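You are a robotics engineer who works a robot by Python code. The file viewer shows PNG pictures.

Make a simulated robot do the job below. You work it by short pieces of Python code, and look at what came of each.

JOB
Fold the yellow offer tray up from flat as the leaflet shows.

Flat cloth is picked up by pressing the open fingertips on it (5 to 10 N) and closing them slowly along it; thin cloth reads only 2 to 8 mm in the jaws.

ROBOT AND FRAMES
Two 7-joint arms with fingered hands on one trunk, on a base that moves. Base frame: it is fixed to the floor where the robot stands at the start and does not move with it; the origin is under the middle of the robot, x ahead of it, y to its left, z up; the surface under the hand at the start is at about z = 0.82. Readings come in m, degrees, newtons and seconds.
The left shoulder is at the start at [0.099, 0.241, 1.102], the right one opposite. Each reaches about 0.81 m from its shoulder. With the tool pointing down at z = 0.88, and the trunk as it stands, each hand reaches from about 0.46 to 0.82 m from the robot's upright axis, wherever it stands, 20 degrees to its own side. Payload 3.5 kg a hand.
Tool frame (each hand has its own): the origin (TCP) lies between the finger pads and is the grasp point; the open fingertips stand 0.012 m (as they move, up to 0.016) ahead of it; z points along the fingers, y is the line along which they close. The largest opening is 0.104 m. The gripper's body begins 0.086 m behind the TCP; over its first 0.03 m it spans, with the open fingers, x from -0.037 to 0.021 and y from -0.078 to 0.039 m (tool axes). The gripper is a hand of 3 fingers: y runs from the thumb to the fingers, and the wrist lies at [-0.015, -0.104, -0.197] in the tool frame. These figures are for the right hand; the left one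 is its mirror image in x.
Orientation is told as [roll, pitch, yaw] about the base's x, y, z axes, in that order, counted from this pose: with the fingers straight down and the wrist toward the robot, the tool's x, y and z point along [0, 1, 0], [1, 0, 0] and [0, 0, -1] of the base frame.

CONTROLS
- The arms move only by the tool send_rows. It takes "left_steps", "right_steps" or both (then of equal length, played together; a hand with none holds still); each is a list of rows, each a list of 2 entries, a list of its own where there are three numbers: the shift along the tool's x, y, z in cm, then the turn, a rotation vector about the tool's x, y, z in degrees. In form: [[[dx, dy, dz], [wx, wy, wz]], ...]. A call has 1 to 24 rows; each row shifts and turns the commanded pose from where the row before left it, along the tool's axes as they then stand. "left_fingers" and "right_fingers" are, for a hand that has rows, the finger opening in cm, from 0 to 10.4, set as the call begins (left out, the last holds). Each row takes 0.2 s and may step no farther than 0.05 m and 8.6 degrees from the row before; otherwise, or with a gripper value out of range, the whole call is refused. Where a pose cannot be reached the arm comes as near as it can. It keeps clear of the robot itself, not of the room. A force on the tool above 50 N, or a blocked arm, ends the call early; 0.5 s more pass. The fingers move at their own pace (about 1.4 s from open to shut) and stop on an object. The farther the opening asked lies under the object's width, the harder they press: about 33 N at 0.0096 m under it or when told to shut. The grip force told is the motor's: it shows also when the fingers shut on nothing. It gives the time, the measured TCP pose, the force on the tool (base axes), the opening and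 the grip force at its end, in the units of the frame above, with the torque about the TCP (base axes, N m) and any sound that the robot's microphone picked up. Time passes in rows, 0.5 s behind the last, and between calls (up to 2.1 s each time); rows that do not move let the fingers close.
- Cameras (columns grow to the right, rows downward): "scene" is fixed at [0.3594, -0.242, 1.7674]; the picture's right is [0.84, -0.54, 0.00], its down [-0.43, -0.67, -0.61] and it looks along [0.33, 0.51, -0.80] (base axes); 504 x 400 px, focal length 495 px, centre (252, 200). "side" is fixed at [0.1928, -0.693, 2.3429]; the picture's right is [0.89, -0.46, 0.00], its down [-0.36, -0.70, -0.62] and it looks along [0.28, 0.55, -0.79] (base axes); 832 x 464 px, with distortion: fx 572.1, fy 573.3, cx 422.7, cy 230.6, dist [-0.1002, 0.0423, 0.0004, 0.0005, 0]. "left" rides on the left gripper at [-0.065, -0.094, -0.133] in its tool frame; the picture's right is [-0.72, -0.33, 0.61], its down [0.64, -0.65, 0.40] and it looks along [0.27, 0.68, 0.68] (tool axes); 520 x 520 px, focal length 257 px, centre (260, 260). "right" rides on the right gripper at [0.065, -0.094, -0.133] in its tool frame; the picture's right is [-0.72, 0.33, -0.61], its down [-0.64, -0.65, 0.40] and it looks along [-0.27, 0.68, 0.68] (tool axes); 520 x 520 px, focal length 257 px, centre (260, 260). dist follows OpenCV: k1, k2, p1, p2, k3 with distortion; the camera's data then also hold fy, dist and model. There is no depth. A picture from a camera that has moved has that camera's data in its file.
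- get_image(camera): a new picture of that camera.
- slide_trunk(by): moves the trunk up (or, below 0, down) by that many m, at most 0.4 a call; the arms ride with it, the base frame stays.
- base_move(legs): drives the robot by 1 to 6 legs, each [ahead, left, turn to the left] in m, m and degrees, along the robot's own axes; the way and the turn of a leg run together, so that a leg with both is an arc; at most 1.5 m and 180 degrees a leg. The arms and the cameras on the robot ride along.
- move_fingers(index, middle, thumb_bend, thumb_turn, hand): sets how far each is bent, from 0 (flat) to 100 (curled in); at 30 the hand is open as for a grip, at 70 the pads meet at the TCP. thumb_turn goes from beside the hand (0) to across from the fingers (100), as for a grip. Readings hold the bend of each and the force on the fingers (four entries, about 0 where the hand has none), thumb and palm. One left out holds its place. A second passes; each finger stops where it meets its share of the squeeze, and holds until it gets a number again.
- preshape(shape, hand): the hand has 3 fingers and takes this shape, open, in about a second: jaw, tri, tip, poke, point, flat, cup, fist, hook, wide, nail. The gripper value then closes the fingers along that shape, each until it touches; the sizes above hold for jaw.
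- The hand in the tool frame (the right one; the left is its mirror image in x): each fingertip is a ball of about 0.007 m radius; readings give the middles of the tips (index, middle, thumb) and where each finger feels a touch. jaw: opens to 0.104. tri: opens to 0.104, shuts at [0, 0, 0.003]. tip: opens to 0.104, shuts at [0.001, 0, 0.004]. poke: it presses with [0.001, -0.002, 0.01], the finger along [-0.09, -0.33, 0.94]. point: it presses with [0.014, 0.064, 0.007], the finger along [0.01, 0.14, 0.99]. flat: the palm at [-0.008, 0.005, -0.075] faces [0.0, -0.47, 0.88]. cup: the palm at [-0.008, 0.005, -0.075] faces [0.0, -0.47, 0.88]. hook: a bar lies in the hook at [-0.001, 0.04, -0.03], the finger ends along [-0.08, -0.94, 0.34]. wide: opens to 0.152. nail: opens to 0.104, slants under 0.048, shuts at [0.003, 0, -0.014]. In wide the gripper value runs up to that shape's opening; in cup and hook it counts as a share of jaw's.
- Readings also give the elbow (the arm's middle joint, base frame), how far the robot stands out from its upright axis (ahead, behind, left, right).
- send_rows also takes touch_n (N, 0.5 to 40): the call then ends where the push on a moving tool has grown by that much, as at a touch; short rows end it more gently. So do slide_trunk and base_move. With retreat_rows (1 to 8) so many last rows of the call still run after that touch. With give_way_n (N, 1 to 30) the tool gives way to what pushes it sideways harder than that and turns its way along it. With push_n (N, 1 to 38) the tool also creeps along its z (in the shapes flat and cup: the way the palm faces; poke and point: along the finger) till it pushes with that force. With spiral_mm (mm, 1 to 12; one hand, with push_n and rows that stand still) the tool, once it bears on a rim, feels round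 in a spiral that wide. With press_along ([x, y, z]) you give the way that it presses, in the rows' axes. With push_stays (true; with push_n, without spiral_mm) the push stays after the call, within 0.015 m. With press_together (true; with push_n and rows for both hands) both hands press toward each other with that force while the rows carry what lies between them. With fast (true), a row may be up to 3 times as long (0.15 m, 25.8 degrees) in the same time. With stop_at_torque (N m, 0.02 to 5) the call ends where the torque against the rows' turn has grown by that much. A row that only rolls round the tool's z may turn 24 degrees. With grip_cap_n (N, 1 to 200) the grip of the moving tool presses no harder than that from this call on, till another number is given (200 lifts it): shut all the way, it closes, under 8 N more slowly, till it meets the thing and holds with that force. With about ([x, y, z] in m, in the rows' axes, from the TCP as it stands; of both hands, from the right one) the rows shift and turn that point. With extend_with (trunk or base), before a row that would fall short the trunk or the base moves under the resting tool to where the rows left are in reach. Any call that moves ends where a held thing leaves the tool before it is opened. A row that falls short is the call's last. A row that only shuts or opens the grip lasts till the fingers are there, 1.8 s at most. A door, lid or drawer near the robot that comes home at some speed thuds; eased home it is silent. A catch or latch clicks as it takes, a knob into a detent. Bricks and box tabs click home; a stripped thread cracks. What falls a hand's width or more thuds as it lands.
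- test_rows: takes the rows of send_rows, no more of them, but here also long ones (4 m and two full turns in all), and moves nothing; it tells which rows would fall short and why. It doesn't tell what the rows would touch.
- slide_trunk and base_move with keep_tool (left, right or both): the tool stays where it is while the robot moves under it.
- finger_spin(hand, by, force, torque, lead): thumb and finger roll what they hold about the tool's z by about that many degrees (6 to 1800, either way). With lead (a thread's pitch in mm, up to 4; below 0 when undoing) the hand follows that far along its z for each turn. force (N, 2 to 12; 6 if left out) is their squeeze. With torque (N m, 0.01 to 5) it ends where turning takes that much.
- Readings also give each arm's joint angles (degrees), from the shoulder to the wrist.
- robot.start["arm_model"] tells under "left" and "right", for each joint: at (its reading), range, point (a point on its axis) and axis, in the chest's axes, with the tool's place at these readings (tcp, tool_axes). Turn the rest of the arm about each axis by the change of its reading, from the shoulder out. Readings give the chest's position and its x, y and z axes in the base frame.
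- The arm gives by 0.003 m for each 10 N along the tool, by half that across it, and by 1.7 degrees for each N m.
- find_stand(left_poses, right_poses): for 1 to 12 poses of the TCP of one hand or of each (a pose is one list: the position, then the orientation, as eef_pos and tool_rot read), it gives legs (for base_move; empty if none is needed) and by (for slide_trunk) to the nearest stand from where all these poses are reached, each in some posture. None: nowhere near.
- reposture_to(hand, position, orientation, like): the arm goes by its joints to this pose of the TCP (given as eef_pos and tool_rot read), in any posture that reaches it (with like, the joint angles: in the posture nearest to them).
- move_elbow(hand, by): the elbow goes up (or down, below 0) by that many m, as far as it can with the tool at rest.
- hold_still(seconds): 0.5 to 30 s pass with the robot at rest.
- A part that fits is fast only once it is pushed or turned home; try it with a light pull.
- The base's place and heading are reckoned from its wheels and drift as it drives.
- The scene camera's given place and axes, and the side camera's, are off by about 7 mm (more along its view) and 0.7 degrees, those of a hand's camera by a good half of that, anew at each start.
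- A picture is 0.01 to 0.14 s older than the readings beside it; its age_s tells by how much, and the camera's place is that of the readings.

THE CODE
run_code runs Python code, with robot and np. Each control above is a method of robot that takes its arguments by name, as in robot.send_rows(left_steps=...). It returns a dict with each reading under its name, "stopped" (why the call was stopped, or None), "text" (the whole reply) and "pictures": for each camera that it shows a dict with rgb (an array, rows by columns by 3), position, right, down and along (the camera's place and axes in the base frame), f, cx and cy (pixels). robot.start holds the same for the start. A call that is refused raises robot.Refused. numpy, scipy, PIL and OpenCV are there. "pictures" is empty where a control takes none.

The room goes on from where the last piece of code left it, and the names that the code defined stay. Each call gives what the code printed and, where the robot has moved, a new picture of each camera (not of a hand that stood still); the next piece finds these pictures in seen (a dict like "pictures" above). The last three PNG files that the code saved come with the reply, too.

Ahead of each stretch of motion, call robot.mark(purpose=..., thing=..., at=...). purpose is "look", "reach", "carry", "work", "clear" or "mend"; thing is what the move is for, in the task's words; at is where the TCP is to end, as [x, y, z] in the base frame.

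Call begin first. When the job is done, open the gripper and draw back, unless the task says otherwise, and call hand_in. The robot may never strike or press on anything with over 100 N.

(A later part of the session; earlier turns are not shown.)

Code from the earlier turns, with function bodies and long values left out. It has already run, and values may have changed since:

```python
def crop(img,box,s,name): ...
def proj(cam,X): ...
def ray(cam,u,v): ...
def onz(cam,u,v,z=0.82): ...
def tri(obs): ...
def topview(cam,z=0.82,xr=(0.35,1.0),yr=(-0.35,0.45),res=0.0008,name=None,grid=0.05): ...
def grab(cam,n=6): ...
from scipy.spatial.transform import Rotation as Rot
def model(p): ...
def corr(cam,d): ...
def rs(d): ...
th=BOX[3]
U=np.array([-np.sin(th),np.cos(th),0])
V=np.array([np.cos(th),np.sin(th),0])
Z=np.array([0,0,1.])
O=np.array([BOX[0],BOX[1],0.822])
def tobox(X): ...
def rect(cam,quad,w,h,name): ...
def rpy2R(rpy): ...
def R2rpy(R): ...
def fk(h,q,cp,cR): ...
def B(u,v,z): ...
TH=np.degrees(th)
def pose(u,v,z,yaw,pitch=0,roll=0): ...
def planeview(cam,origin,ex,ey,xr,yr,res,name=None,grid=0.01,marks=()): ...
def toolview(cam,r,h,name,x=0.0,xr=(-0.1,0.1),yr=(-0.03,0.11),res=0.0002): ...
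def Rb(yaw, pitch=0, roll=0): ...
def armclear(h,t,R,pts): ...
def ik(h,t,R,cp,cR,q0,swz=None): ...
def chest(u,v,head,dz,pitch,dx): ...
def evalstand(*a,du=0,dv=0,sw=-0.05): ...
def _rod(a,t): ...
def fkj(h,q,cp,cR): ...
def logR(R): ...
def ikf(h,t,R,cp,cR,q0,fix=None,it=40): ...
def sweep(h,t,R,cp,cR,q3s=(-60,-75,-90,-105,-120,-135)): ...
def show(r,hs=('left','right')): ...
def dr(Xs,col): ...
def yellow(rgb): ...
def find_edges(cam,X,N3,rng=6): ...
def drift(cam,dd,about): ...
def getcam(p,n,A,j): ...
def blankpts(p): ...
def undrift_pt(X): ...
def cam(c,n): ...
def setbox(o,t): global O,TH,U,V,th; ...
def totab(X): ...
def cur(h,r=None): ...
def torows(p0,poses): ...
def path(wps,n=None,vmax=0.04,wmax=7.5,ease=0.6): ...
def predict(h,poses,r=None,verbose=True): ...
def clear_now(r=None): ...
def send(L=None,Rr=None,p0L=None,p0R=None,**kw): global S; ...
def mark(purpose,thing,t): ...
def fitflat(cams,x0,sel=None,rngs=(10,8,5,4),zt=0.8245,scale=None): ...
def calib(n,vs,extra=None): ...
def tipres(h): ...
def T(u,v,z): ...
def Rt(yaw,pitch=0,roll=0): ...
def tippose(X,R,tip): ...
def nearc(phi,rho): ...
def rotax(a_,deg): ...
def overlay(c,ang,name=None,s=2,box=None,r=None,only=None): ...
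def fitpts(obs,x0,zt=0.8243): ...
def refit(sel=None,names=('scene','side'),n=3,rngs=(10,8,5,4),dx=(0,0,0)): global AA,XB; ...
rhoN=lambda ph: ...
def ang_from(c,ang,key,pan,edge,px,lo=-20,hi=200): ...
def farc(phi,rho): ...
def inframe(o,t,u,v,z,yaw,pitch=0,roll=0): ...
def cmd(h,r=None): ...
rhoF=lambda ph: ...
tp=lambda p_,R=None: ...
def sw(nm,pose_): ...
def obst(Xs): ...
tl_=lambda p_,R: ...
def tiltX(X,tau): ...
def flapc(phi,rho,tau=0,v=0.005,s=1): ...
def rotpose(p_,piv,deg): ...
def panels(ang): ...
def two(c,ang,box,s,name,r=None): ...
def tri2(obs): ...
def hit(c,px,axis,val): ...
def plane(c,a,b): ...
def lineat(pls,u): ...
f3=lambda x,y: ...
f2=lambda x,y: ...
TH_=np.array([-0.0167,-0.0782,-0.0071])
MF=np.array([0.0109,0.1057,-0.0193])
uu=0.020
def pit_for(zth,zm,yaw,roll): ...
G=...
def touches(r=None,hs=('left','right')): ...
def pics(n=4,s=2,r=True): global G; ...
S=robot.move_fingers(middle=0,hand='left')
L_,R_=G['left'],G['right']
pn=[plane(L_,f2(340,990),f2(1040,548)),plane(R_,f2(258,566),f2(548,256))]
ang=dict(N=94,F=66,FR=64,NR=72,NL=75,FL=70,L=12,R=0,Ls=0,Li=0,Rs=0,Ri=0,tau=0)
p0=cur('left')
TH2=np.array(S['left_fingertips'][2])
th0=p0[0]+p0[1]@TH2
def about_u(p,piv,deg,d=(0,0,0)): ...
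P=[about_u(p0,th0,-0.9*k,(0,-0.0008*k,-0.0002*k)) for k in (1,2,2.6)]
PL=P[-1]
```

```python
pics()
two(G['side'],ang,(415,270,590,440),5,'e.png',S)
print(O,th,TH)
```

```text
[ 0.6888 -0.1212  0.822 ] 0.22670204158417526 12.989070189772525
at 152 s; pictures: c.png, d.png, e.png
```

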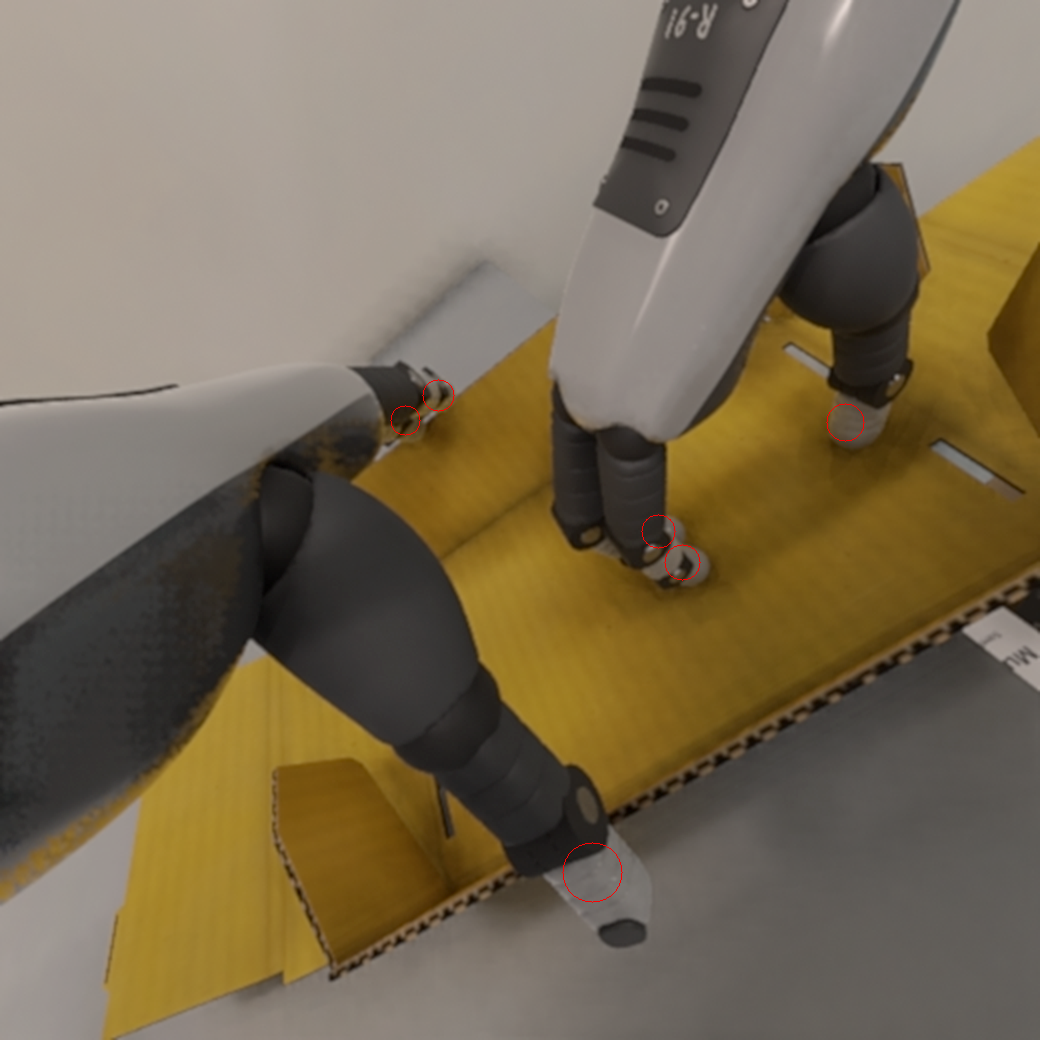

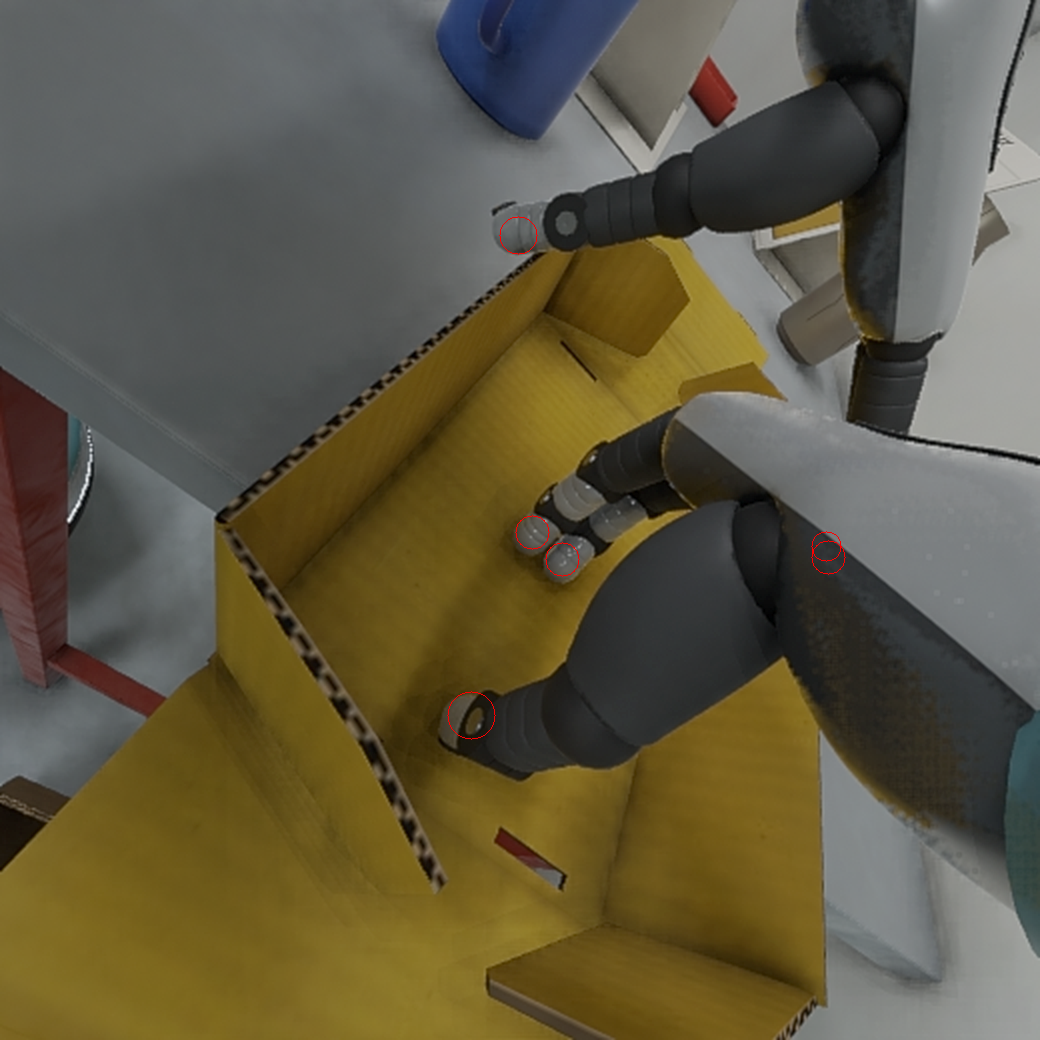

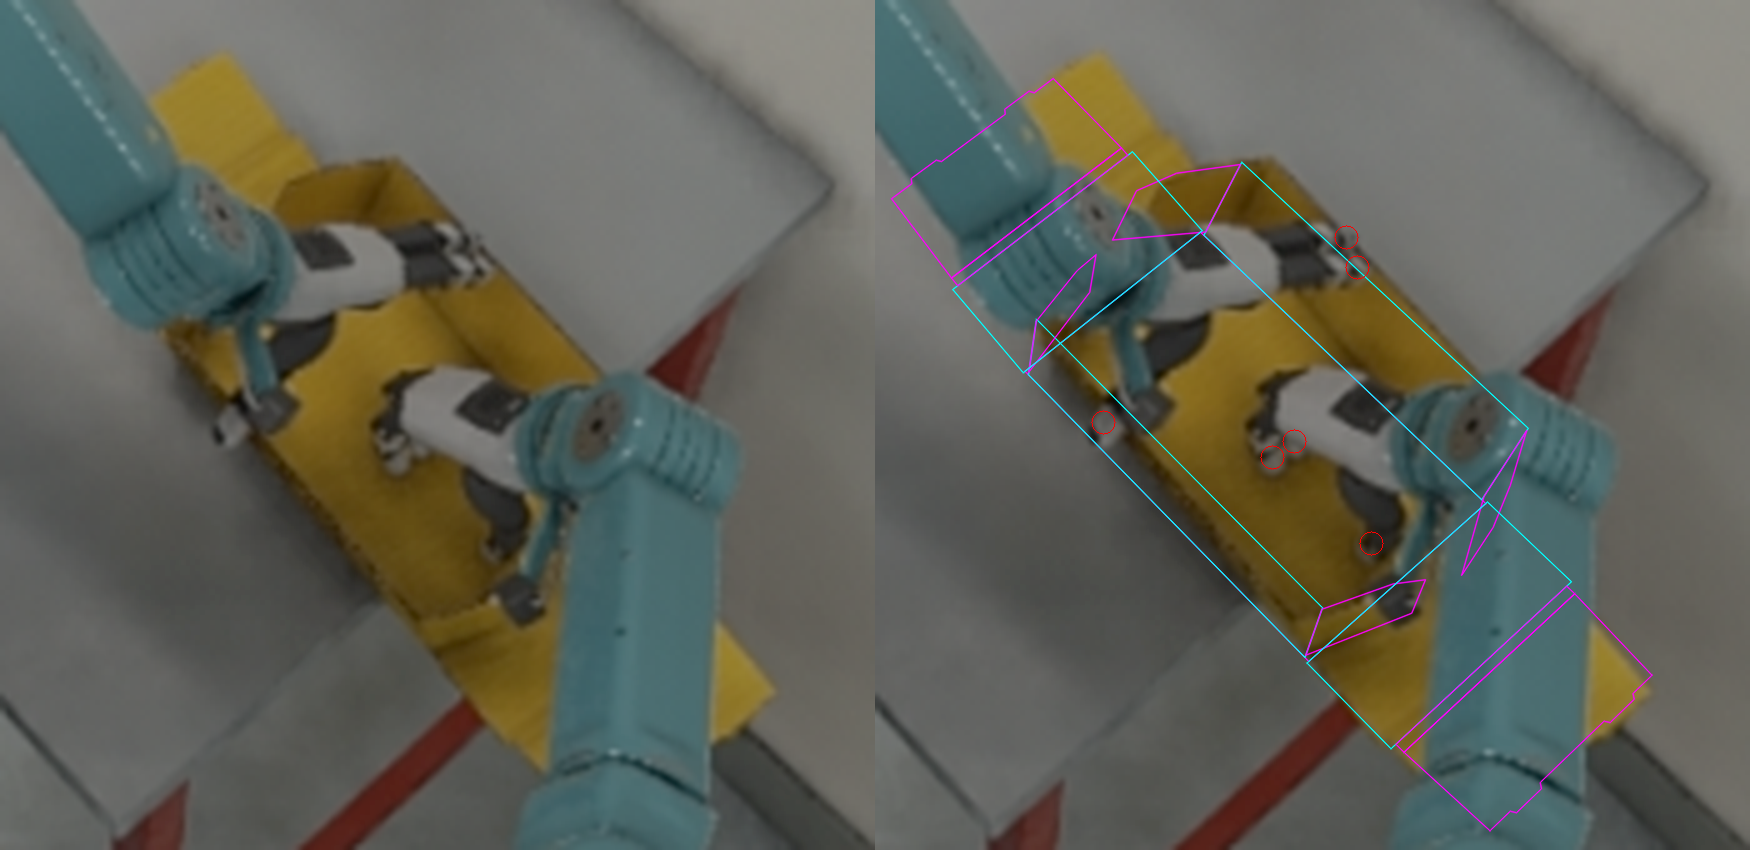

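```python
L_,R_=G['left'],G['right']
obs=[(R_,(-0.110,0.0235),f2(501,828)),(R_,(-0.110,0.053),f2(566,875)),(R_,(-0.1155,0.0235),f2(495,842)),(R_,(-0.1155,0.053),f2(562,889)),
(R_,(0.1125,-0.053),f2(562,342)),(R_,(0.1125,-0.0235),f2(595,379)),
(L_,(-0.1155,-0.0235),f2(938,439)),(L_,(-0.110,-0.0235),f2(931,449)),(L_,(-0.1155,-0.053),f2(1025,491)),(L_,(-0.1155,0.053),f2(789,342)),(L_,(-0.110,0.053),f2(782,349)),(L_,(0.1125,-0.053),f2(449,835))]
for c,uv,px in obs: print(uv,hit(c,px,2,0.0023))
XB=fitpts(obs,[O[0],O[1],th]);setbox([XB[0],XB[1],0.822],XB[2])
show(S);touches(hs=['left'])
for z in (0.054,0.057,0.06): print(z,'far',hit(L_,f2(440,405),2,z),hit(L_,f2(553,315),2,z),hit(R_,f2(826,1003),2,z),'near',hit(L_,f2(335,980),2,z),hit(L_,f2(1040,581),2,z),hit(R_,f2(217,516),2,z))
ang=dict(N=75,F=66,FR=64,NR=72,NL=72,FL=70,L=25,R=0,Ls=0,Li=0,Rs=0,Ri=0,tau=0)
overlay(G['left'],ang,'c.png',s=2,r=S);overlay(G['right'],ang,'d.png',s=2,r=S)
```

```text
(-0.11, 0.0235) [-0.1131  0.0294  0.0023]
(-0.11, 0.053) [-0.115   0.058   0.0023]
(-0.1155, 0.0235) [-0.1172  0.0288  0.0023]
(-0.1155, 0.053) [-0.1189  0.0577  0.0023]
(0.1125, -0.053) [ 0.1135 -0.0299  0.0023]
(0.1125, -0.0235) [ 0.1113 -0.0023  0.0023]
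(-0.1155, -0.0235) [-0.1122 -0.0201  0.0023]
(-0.11, -0.0235) [-0.108  -0.0215  0.0023]
(-0.1155, -0.053) [-0.111  -0.0493  0.0023]
(-0.1155, 0.053) [-0.1181  0.0554  0.0023]
(-0.11, 0.053) [-0.1139  0.0548  0.0023]
(0.1125, -0.053) [ 0.1145 -0.0326  0.0023]
res [-1.4 -3.2 -0.9 -2.1 -2.1 -0.6 -1.7  0.6 -0.9 -1.2  0.1 -0.2  1.2 -2.4
 -2.9 -2.6 -0.3 -1.6  0.6 -1.6 -1.4 -1.2  0.1 -1.9] [-0.1859 -0.06    0.    ] 8.70338308694635
t 151.1 stopped: stopped in row 3 (left hand): the held thing left the tool; the commanded pose is now the measured one | sound: []
left tcp [ 0.029  -0.0208  0.0524] rot [-7.2, 1.1, 9.2] F(uvz) [ 0.9 -0.6  0.4] w 0.1581 bend [0.0, 0.0, 13.0, 100.0] ff [0.0, 0.0, 0.1, 0.0, 0.6, 0.0]
   tips [[0.0216, 0.076, 0.0755], [0.0422, 0.0869, 0.0695], [0.0386, -0.0949, 0.0578]] q [92.6, 15.5, -123.6, 96.9, 37.6, -54.0, 111.8]
right tcp [-0.0566 -0.0077  0.0155] rot [-0.3, 1.3, 100.9] F(uvz) [-0.3 -0.   1.1] w 0.059 bend [47.0, 47.0, 48.0, 100.0] ff [0.4, 0.1, 0.1, 0.0, 0.0, 0.0]
   tips [[-0.0195, -0.015, 0.0102], [-0.0192, 0.0017, 0.0109], [-0.0942, -0.006, 0.0143]] q [59.0, 18.6, -67.7, 62.5, 86.5, -61.0, -60.8]
chest [0.2245, -0.2123, 1.2577] [0.9779, 0.1886, -0.0898] robot [0.1937, -0.2151, 10.7] out [0.616, 0.24, 0.367, 0.388] trunk [-0.352, 0.403]
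left touch [None, None, [0.038, -0.0833, 0.0621]] tool tips [[-0.0113, 0.0963, -0.0237], [0.0098, 0.1075, -0.0206], [0.0097, -0.0741, -0.0052]] [None, None, [0.0084, -0.0626, -0.0096]]
0.054 far [0.0299 0.1046 0.054 ] [-0.0383  0.1042  0.054 ] [-0.1127  0.1056  0.054 ] near [ 0.1217 -0.0879  0.054 ] [-0.0733 -0.087   0.054 ] [-0.1126 -0.0863  0.054 ]
0.057 far [0.0288 0.0996 0.057 ] [-0.0378  0.0993  0.057 ] [-0.114  0.1    0.057] near [ 0.1186 -0.0885  0.057 ] [-0.072  -0.0876  0.057 ] [-0.1139 -0.0858  0.057 ]
0.06 far [0.0278 0.0947 0.06  ] [-0.0373  0.0944  0.06  ] [-0.1153  0.0944  0.06  ] near [ 0.1155 -0.0891  0.06  ] [-0.0707 -0.0882  0.06  ] [-0.1152 -0.0853  0.06  ]
at 152 s; pictures: c.png, d.png
```

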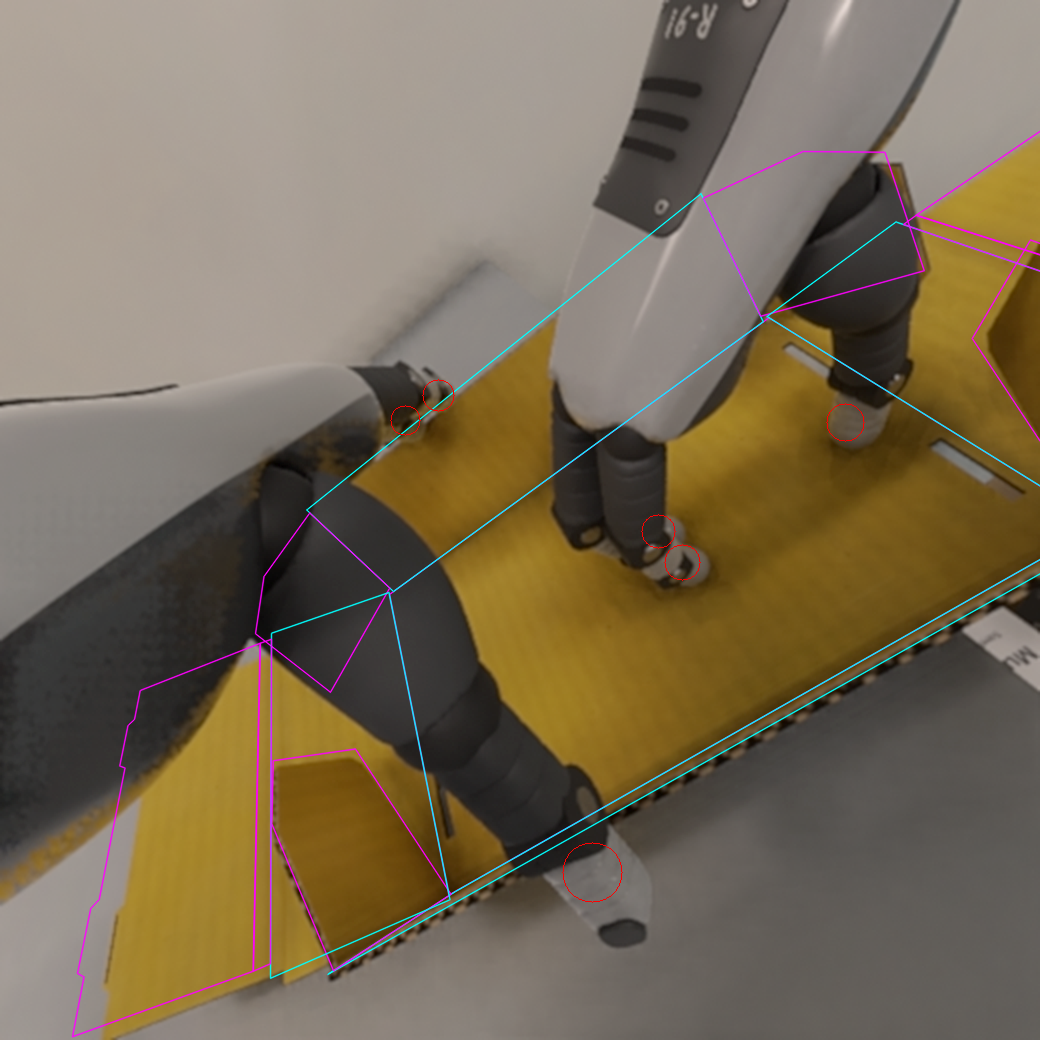

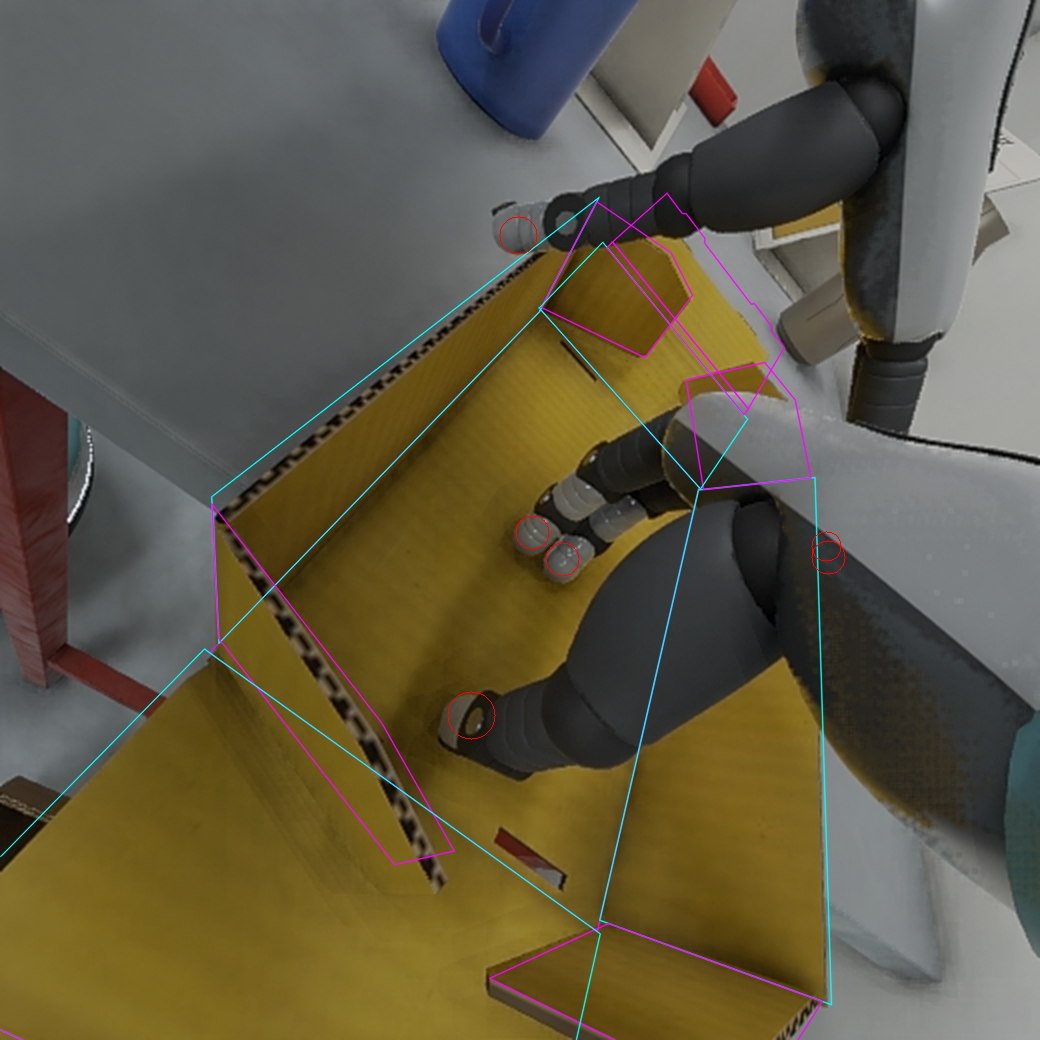

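```python
pR=cur('right')
PR=[(pR[0]-Z*d,pR[1]) for d in (0.003,0.006,0.008)]
p0=cur('left');TH2=np.array(S['left_fingertips'][2]);MF2=np.array([0.0104,0.1065,-0.0200])
def pose2(v_,z_,zm,yaw=0.0,roll=-7,u_=0.0386):
    ps=np.arange(-15,15,0.05);e=[abs((Rb(yaw,p,roll)@(MF2-TH2))[2]-(zm-z_)) for p in ps]
    return tippose(B(u_,v_,z_),Rb(yaw,ps[int(np.argmin(e))],roll),TH2)
P=[pose2(*a) for a in [(-0.090,0.0582,0.0695),(-0.082,0.059,0.069),(-0.0755,0.0595,0.067),(-0.073,0.0595,0.063),(-0.0735,0.059,0.0585),(-0.076,0.0585,0.055),(-0.0775,0.058,0.054)]]
print('now',tobox(p0[0]+p0[1]@TH2),tobox(p0[0]+p0[1]@MF2))
for t_,R_2 in P: print(tobox(t_+R_2@TH2),tobox(t_+R_2@MF2))
print(np.round(np.array(torows(p0,P)).reshape(-1,6),2))
o=predict('left',P)
```

```text
now [ 0.0386 -0.0949  0.0578] [0.0427 0.0859 0.0689]
[ 0.0386 -0.09    0.0582] [0.0411 0.0908 0.0695]
[ 0.0386 -0.082   0.059 ] [0.0411 0.0989 0.069 ]
[ 0.0386 -0.0755  0.0595] [0.0411 0.1055 0.067 ]
[ 0.0386 -0.073   0.0595] [0.0411 0.1082 0.0631]
[ 0.0386 -0.0735  0.059 ] [0.0411 0.1077 0.0584]
[ 0.0386 -0.076   0.0585] [0.0411 0.1052 0.0549]
[ 0.0386 -0.0775  0.058 ] [0.0411 0.1036 0.054 ]
[[-0.07  0.48 -0.05  0.01  0.21  0.5 ]
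 [-0.01  0.8  -0.04  0.4   0.   -0.05]
 [ 0.    0.64  0.04  0.79 -0.   -0.1 ]
 [ 0.02  0.24  0.15  1.24  0.   -0.15]
 [ 0.03 -0.06  0.22  1.29 -0.   -0.16]
 [ 0.02 -0.25  0.19  0.94 -0.   -0.12]
 [ 0.01 -0.15  0.08  0.15  0.   -0.02]]
left rows 7 min clear 0.064 flask at 0 max ik err 0.0002 end q [  93.   13. -124.   89.   49.  -48.  102.] elbow [ 0.1084 -0.2141  0.408 ]
at 152 s; pictures: none, as the robot has not moved
```

```python
mark('mend','floor of the yellow offer tray',pR[0]-Z*0.002)
send(Rr=PR,push_n=15,push_stays=True);show(S,['right'])
if S['right_contact_force'][2]>9:
    mark('work','long walls of the yellow offer tray',P[-1][0])
    send(L=P,p0L=p0);PL=P[-1];show(S);touches(hs=['left'])
pics()
```

```text
t 152.8 stopped: None | sound: []
right tcp [-0.054  -0.0078  0.0126] rot [-0.4, 0.2, 101.0] F(uvz) [-2.9 -3.1 20.7] w 0.0574 bend [48.0, 48.0, 48.0, 100.0] ff [8.7, 7.7, 0.0, 0.0, 3.8, 0.0]
   tips [[-0.0178, -0.0149, 0.0091], [-0.0181, 0.0019, 0.0093], [-0.0915, -0.006, 0.0106]] q [58.4, 18.1, -66.8, 61.0, 87.5, -60.6, -62.8]
chest [0.2223, -0.2127, 1.2577] [0.9781, 0.1886, -0.0882] robot [0.1937, -0.2151, 10.7] out [0.614, 0.24, 0.367, 0.385] trunk [-0.352, 0.403]
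t 154.8 stopped: None | sound: []
left tcp [ 0.0278 -0.0042  0.0488] rot [-6.9, 5.8, 9.2] F(uvz) [-1.2  0.9  5.5] w 0.1606 bend [0.0, 0.0, 11.0, 100.0] ff [0.0, 4.3, 0.0, 0.1, 1.8, 0.0]
   tips [[0.02, 0.0947, 0.0661], [0.0416, 0.1043, 0.0562], [0.0341, -0.0801, 0.0628]] q [92.9, 13.4, -122.8, 88.4, 49.3, -48.6, 101.4]
right tcp [-0.0551 -0.0065  0.0124] rot [-0.7, 0.1, 100.7] F(uvz) [-1.5 -0.2 16.2] w 0.0614 bend [46.0, 47.0, 47.0, 99.0] ff [7.3, 6.0, 0.0, 0.0, 3.1, 0.0]
   tips [[-0.0166, -0.014, 0.0085], [-0.0181, 0.0037, 0.0086], [-0.0926, -0.0049, 0.0104]] q [58.3, 18.3, -66.8, 61.5, 87.2, -60.3, -62.4]
chest [0.2226, -0.2126, 1.2577] [0.9781, 0.1886, -0.0884] robot [0.1937, -0.2151, 10.7] out [0.635, 0.24, 0.359, 0.386] trunk [-0.352, 0.403]
left touch [None, [0.0419, 0.0954, 0.0572], [0.0341, -0.0736, 0.0616]] tool tips [[-0.0119, 0.0966, -0.026], [0.0105, 0.1073, -0.0197], [0.0061, -0.0769, -0.007]] [None, [0.0109, 0.0984, -0.0199], [0.0061, -0.0703, -0.0065]]
at 155 s; pictures: scene, left, side, c.png, d.png
```

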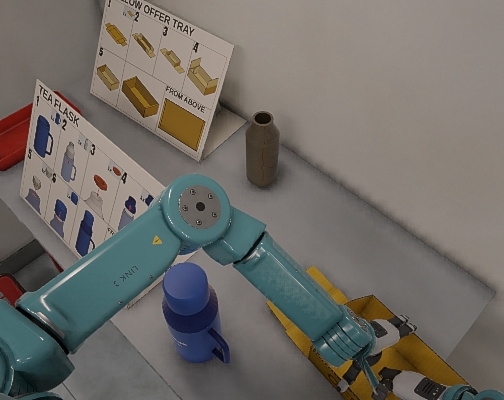

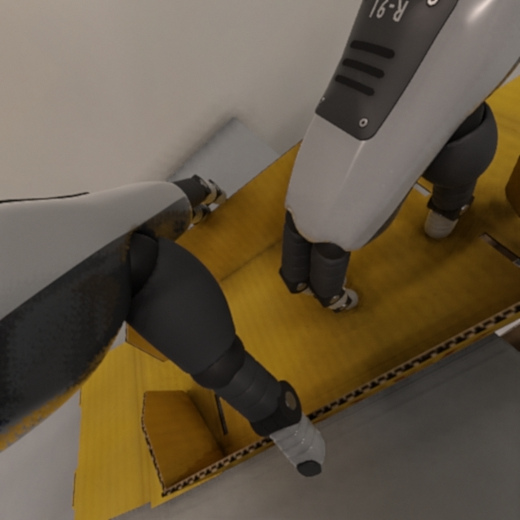

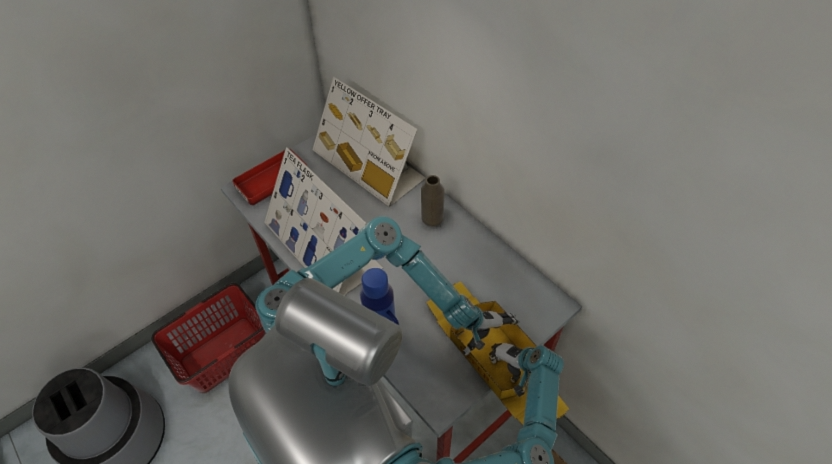

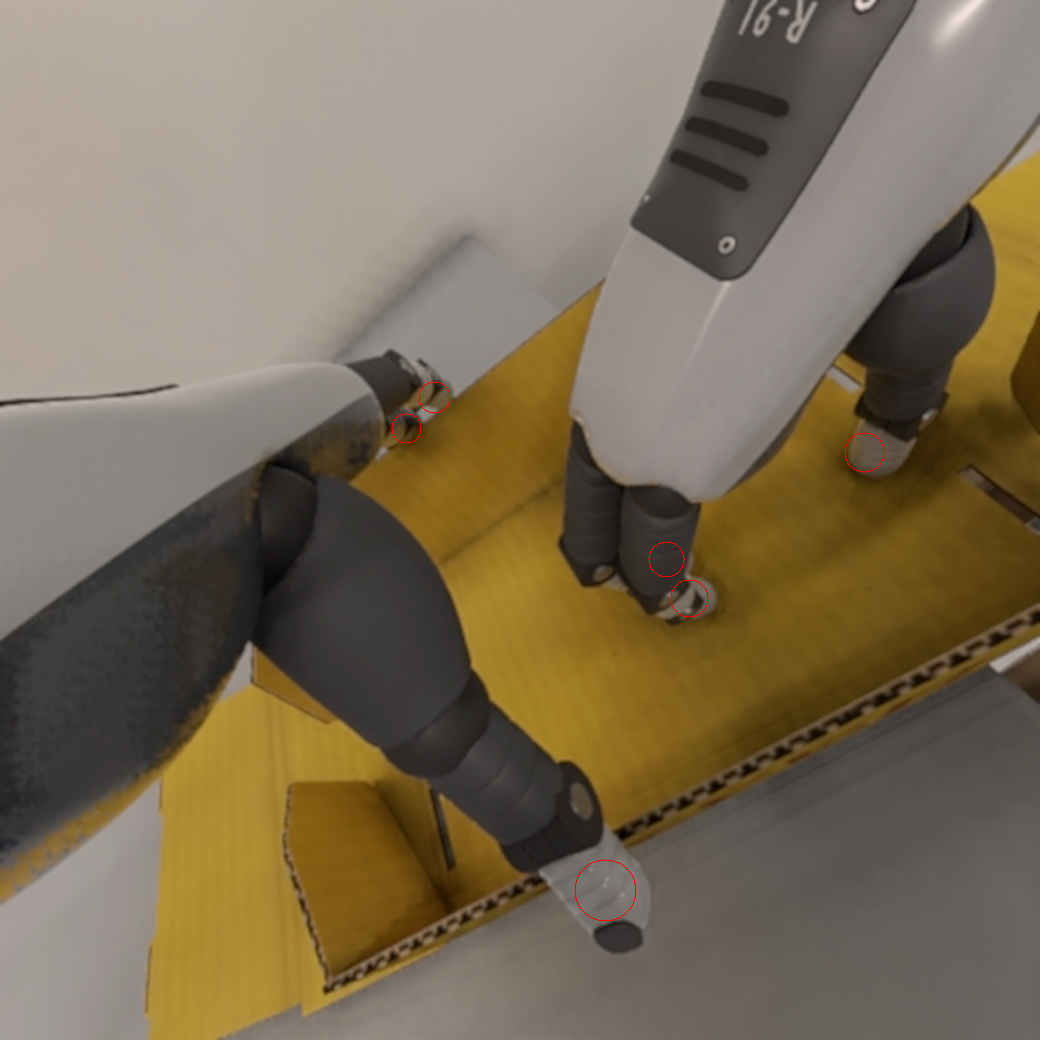

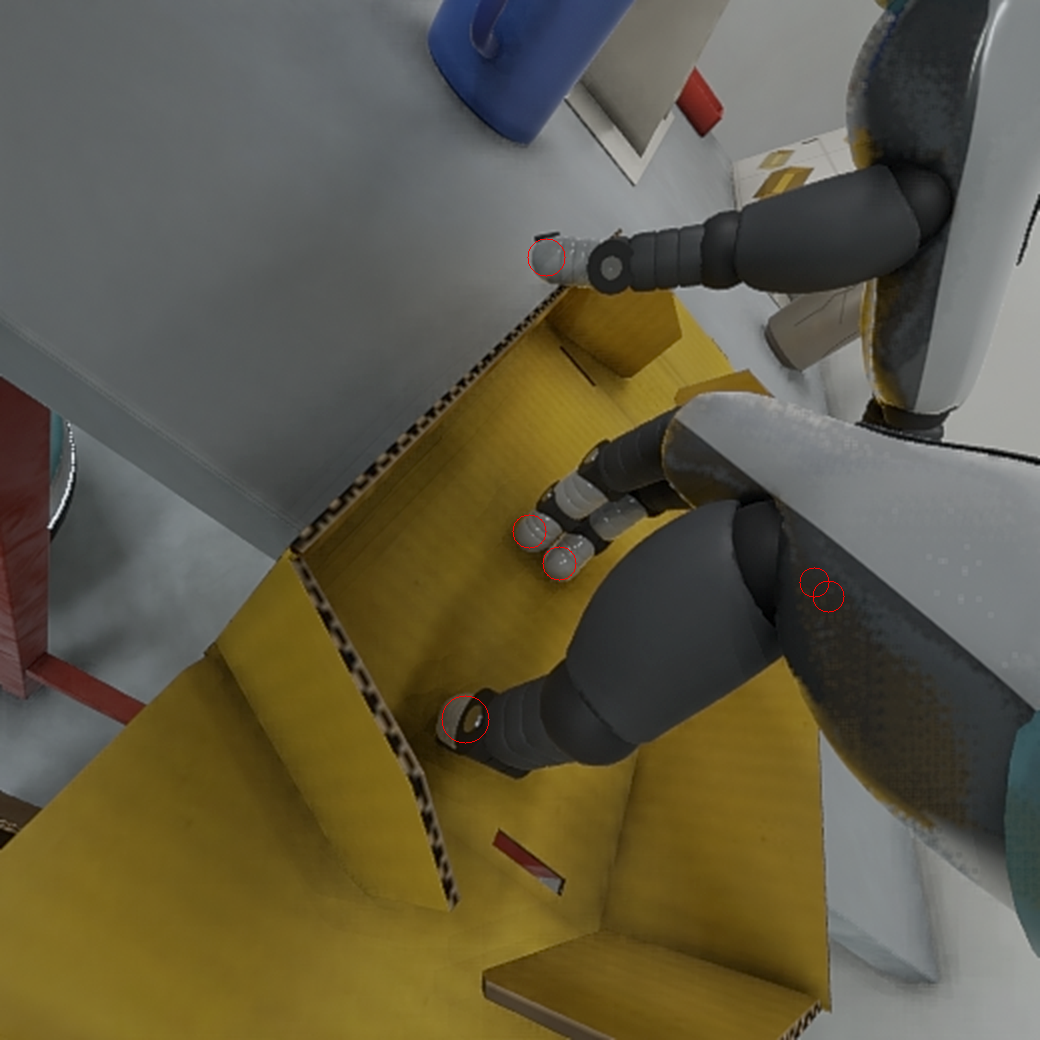

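```python
L_,R_=G['left'],G['right']
tR,RR=cur('right')
def intool(c,px,x,h='right'):
    t,R=cur(h);d=R.T@ray(c,*px);p=R.T@(c['position']-t);s=(x-p[0])/d[0];return np.round(p+s*d,4)
crop(R_['rgb'],(230,190,360,310),8,'c.png');crop(L_['rgb'],(260,200,390,330),8,'d.png')
print('R cam idx PIP',intool(R_,f2(590,460),0.016),'DIP',intool(R_,f2(546,500),0.014))
print('L cam mid PIP',intool(L_,f2(603,573),-0.003))
cp=np.array(S['chest position']);cR=np.array(S['chest axes']).T
IFR=np.array([-0.0025,0.059,0.0035])
for nm,X,pit,tip in [('push',B(-0.15,0.016,0.02),0,[-.0025,.036,.004]),('scoop35',B(-0.265,0.016,-0.02),35,IFR),('scoop25',B(-0.265,0.016,-0.02),25,IFR),('45deg',B(-0.21,0.016,0.07),30,IFR),('90',B(-0.128,0.016,0.11),20,IFR),('roll',B(-0.07,0.016,0.066),15,[0,.03,.004]),('pinch',B(-0.105,0.016,0.03),0,[0,.012,.004])]:
    p=tippose(X,Rb(90,pit),tip);print(nm,tobox(p[0]))
    for s_ in sweep('right',p[0],p[1],cp,cR,q3s=(-45,-70,-95)): print('   ',s_)
```

```text
R cam idx PIP [ 0.016   0.0409 -0.0382] DIP [ 0.014   0.0376 -0.0149]
L cam mid PIP [-0.003   0.0555 -0.033 ]
push [-0.186   0.0135  0.024 ]
    (0.254, 'wall', array([ 52,  27, -45,  60,  83, -75, -75]), array([-0.37, -0.24,  0.26]))
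    (0.254, 'wall', array([ 62,  33, -70,  60, 102, -63, -76]), array([-0.39, -0.22,  0.3 ]))
    (0.254, 'wall', array([ 74,  34, -95,  60, 123, -54, -81]), array([-0.39, -0.21,  0.34]))
scoop35 [-0.3153  0.0135 -0.051 ]
scoop25 [-0.32    0.0135 -0.0418]
45deg [-0.2628  0.0135  0.0435]
90 [-0.1846  0.0135  0.0931]
    (0.259, 'wall', array([ 53,  34, -45,  60, 109, -75, -84]), array([-0.4 , -0.24,  0.27]))
    (0.26, 'wall', array([ 64,  39, -70,  60, 129, -66, -89]), array([-0.42, -0.23,  0.31]))
    (0.259, 'wall', array([ 76,  41, -95,  60, 150, -59, -98]), array([-0.42, -0.22,  0.35]))
roll [-0.1     0.016   0.0621]
    (0.249, 'wall', array([ 52,  22, -45,  60,  94, -70, -76]), array([-0.35, -0.23,  0.25]))
    (0.249, 'wall', array([ 63,  28, -70,  60, 116, -59, -79]), array([-0.37, -0.21,  0.29]))
    (0.249, 'wall', array([ 74,  30, -95,  60, 140, -50, -88]), array([-0.37, -0.2 ,  0.33]))
pinch [-0.117  0.016  0.034]
    (0.246, 'wall', array([ 53,  19, -45,  60,  77, -74, -68]), array([-0.33, -0.23,  0.25]))
    (0.246, 'wall', array([ 63,  25, -70,  60,  97, -62, -67]), array([-0.35, -0.21,  0.29]))
    (0.246, 'wall', array([ 75,  27, -95,  60, 118, -51, -71]), array([-0.36, -0.19,  0.33]))
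at 155 s; pictures: c.png, d.png
```

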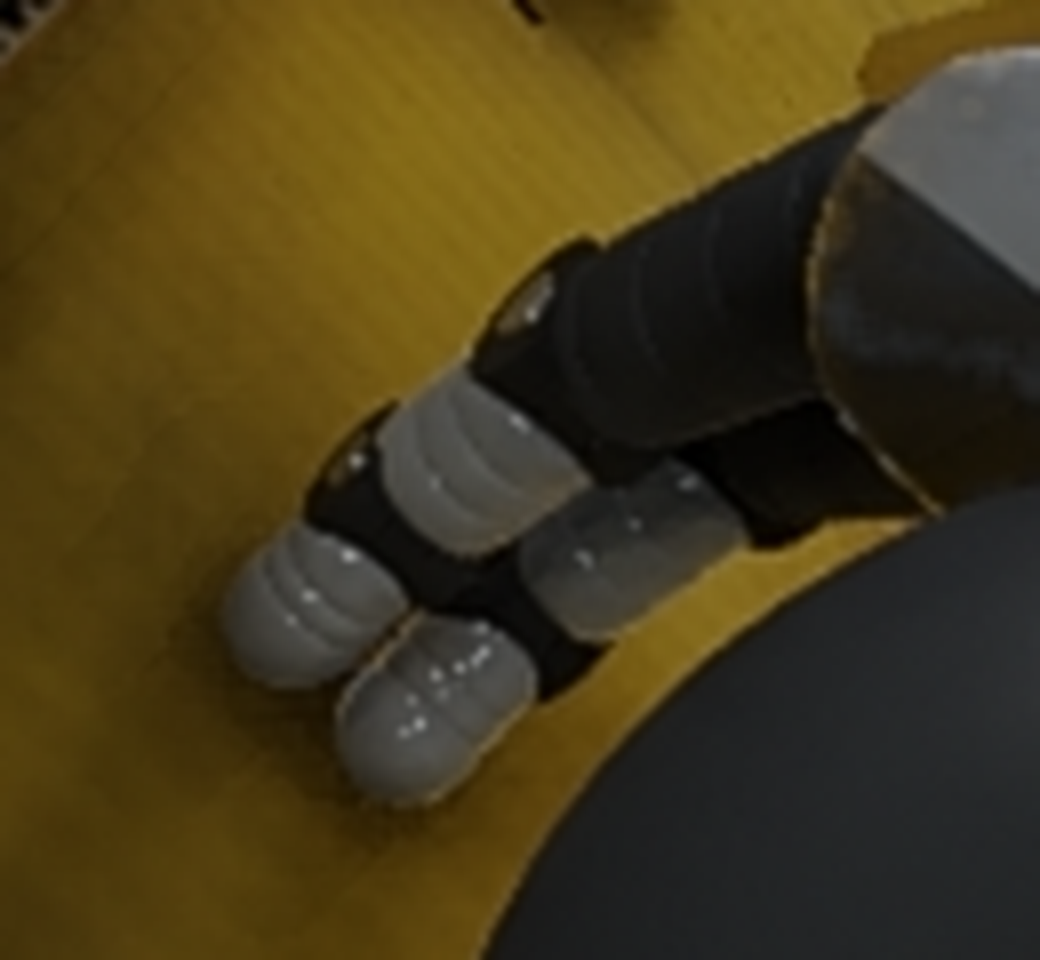

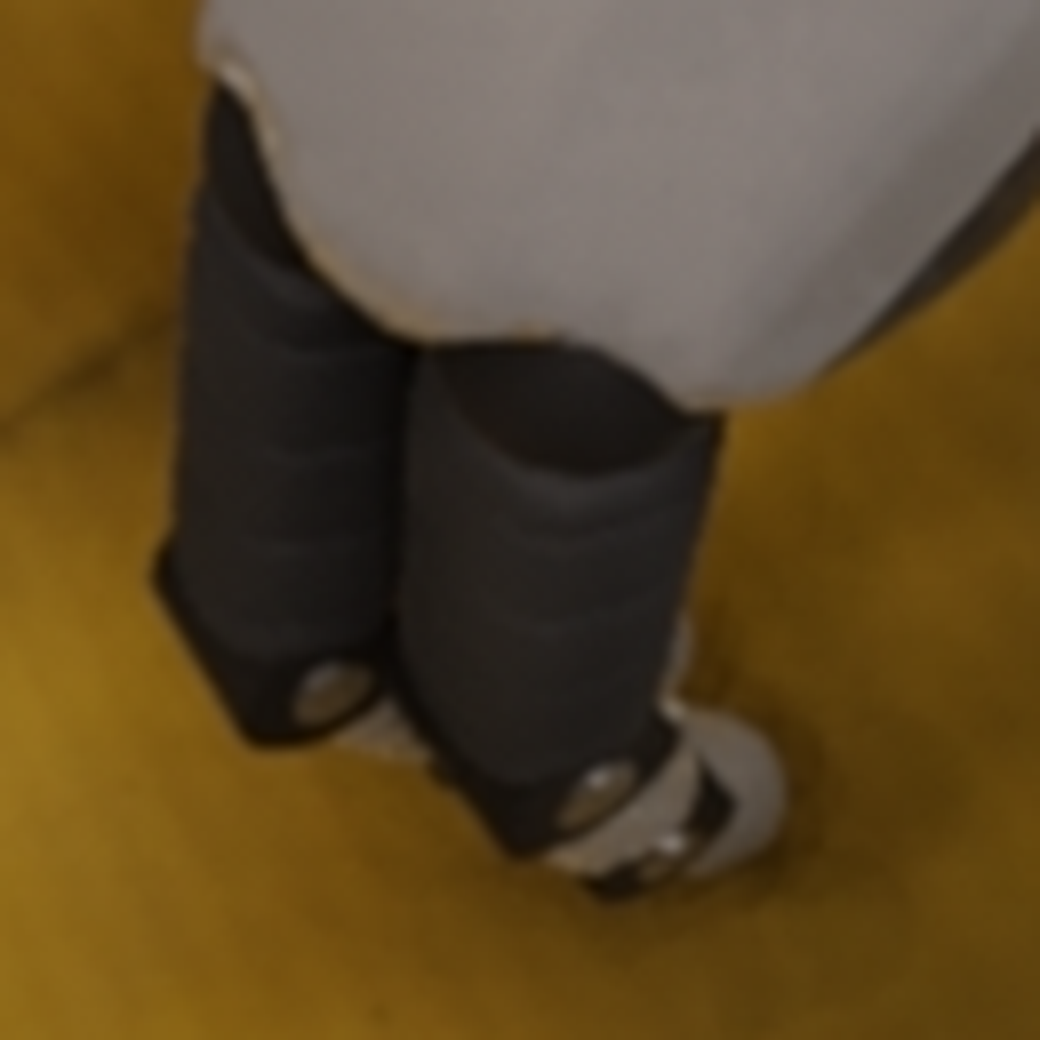

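```python
pRc=cmd('right');pR=cur('right');print(tobox(pRc[0]))
PR=[(pRc[0]+Z*0.008,pRc[1]),(pR[0]+Z*0.012-U*0.003,pR[1]),(pR[0]+Z*0.026-U*0.005,pR[1])]
mark('clear','floor of the yellow offer tray',PR[-1][0])
send(Rr=PR,p0R=pRc);show(S);touches(hs=['left'])
if S['left_finger forces'][1]>2.5 and S['stopped'] is None:
    mark('work','long walls of the yellow offer tray',cur('left')[0])
    S=robot.move_fingers(thumb_bend=35,hand='left');show(S,['left']);touches(hs=['left'])
pics()
```

```text
[-0.0549 -0.0064  0.0075]
t 155.9 stopped: None | sound: []
left tcp [ 0.0278 -0.0019  0.0479] rot [-6.8, 5.6, 8.9] F(uvz) [ 0.5 -0.   6. ] w 0.1615 bend [0.0, 0.0, 3.0, 100.0] ff [0.1, 3.4, 0.0, 0.0, 2.6, 0.1]
   tips [[0.0188, 0.0975, 0.0648], [0.0424, 0.1054, 0.0551], [0.0336, -0.0785, 0.0625]] q [92.9, 13.6, -122.9, 88.6, 48.8, -48.5, 101.5]
right tcp [-0.0614 -0.0076  0.0339] rot [-0.3, 0.9, 100.7] F(uvz) [-0.1  0.6 -0.4] w 0.0598 bend [47.0, 47.0, 48.0, 100.0] ff [0.1, 0.0, 0.1, 0.0, 0.0, 0.1]
   tips [[-0.0248, -0.0145, 0.0297], [-0.0245, 0.0026, 0.0295], [-0.099, -0.0059, 0.0324]] q [59.8, 20.7, -66.5, 66.5, 86.3, -62.7, -58.1]
chest [0.2239, -0.2116, 1.2578] [0.978, 0.1886, -0.0895] robot [0.1937, -0.2151, 10.7] out [0.634, 0.24, 0.359, 0.399] trunk [-0.352, 0.402]
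left touch [None, [0.0415, 0.0972, 0.0571], [0.0339, -0.0709, 0.0611]] tool tips [[-0.0124, 0.0972, -0.0252], [0.0121, 0.1061, -0.0192], [0.0052, -0.0776, -0.0077]] [None, [0.011, 0.0978, -0.0203], [0.0055, -0.0699, -0.0071]]
t 156.8 stopped: None | sound: []
left tcp [ 0.0277 -0.0021  0.0503] rot [-6.8, 5.8, 9.1] F(uvz) [ 0.4 -2.2  9.3] w 0.157 bend [0.0, 0.0, 18.0, 100.0] ff [0.1, 3.2, 0.1, 0.0, 6.8, 0.1]
   tips [[0.0191, 0.0973, 0.0668], [0.0408, 0.1066, 0.0578], [0.0341, -0.0746, 0.0621]] q [93.0, 13.6, -122.8, 88.6, 49.4, -48.6, 101.3]
chest [0.2233, -0.2125, 1.2581] [0.978, 0.1887, -0.089] robot [0.1937, -0.2151, 10.7] out [0.634, 0.24, 0.359, 0.399] trunk [-0.352, 0.402]
left touch [None, [0.0417, 0.0961, 0.0588], [0.0343, -0.0669, 0.0631]] tool tips [[-0.0124, 0.0972, -0.0252], [0.0101, 0.1075, -0.0198], [0.0063, -0.0733, -0.0052]] [None, [0.011, 0.0969, -0.0198], [0.0062, -0.0657, -0.007]]
at 157 s; pictures: scene, right, left, side, c.png, d.png
```

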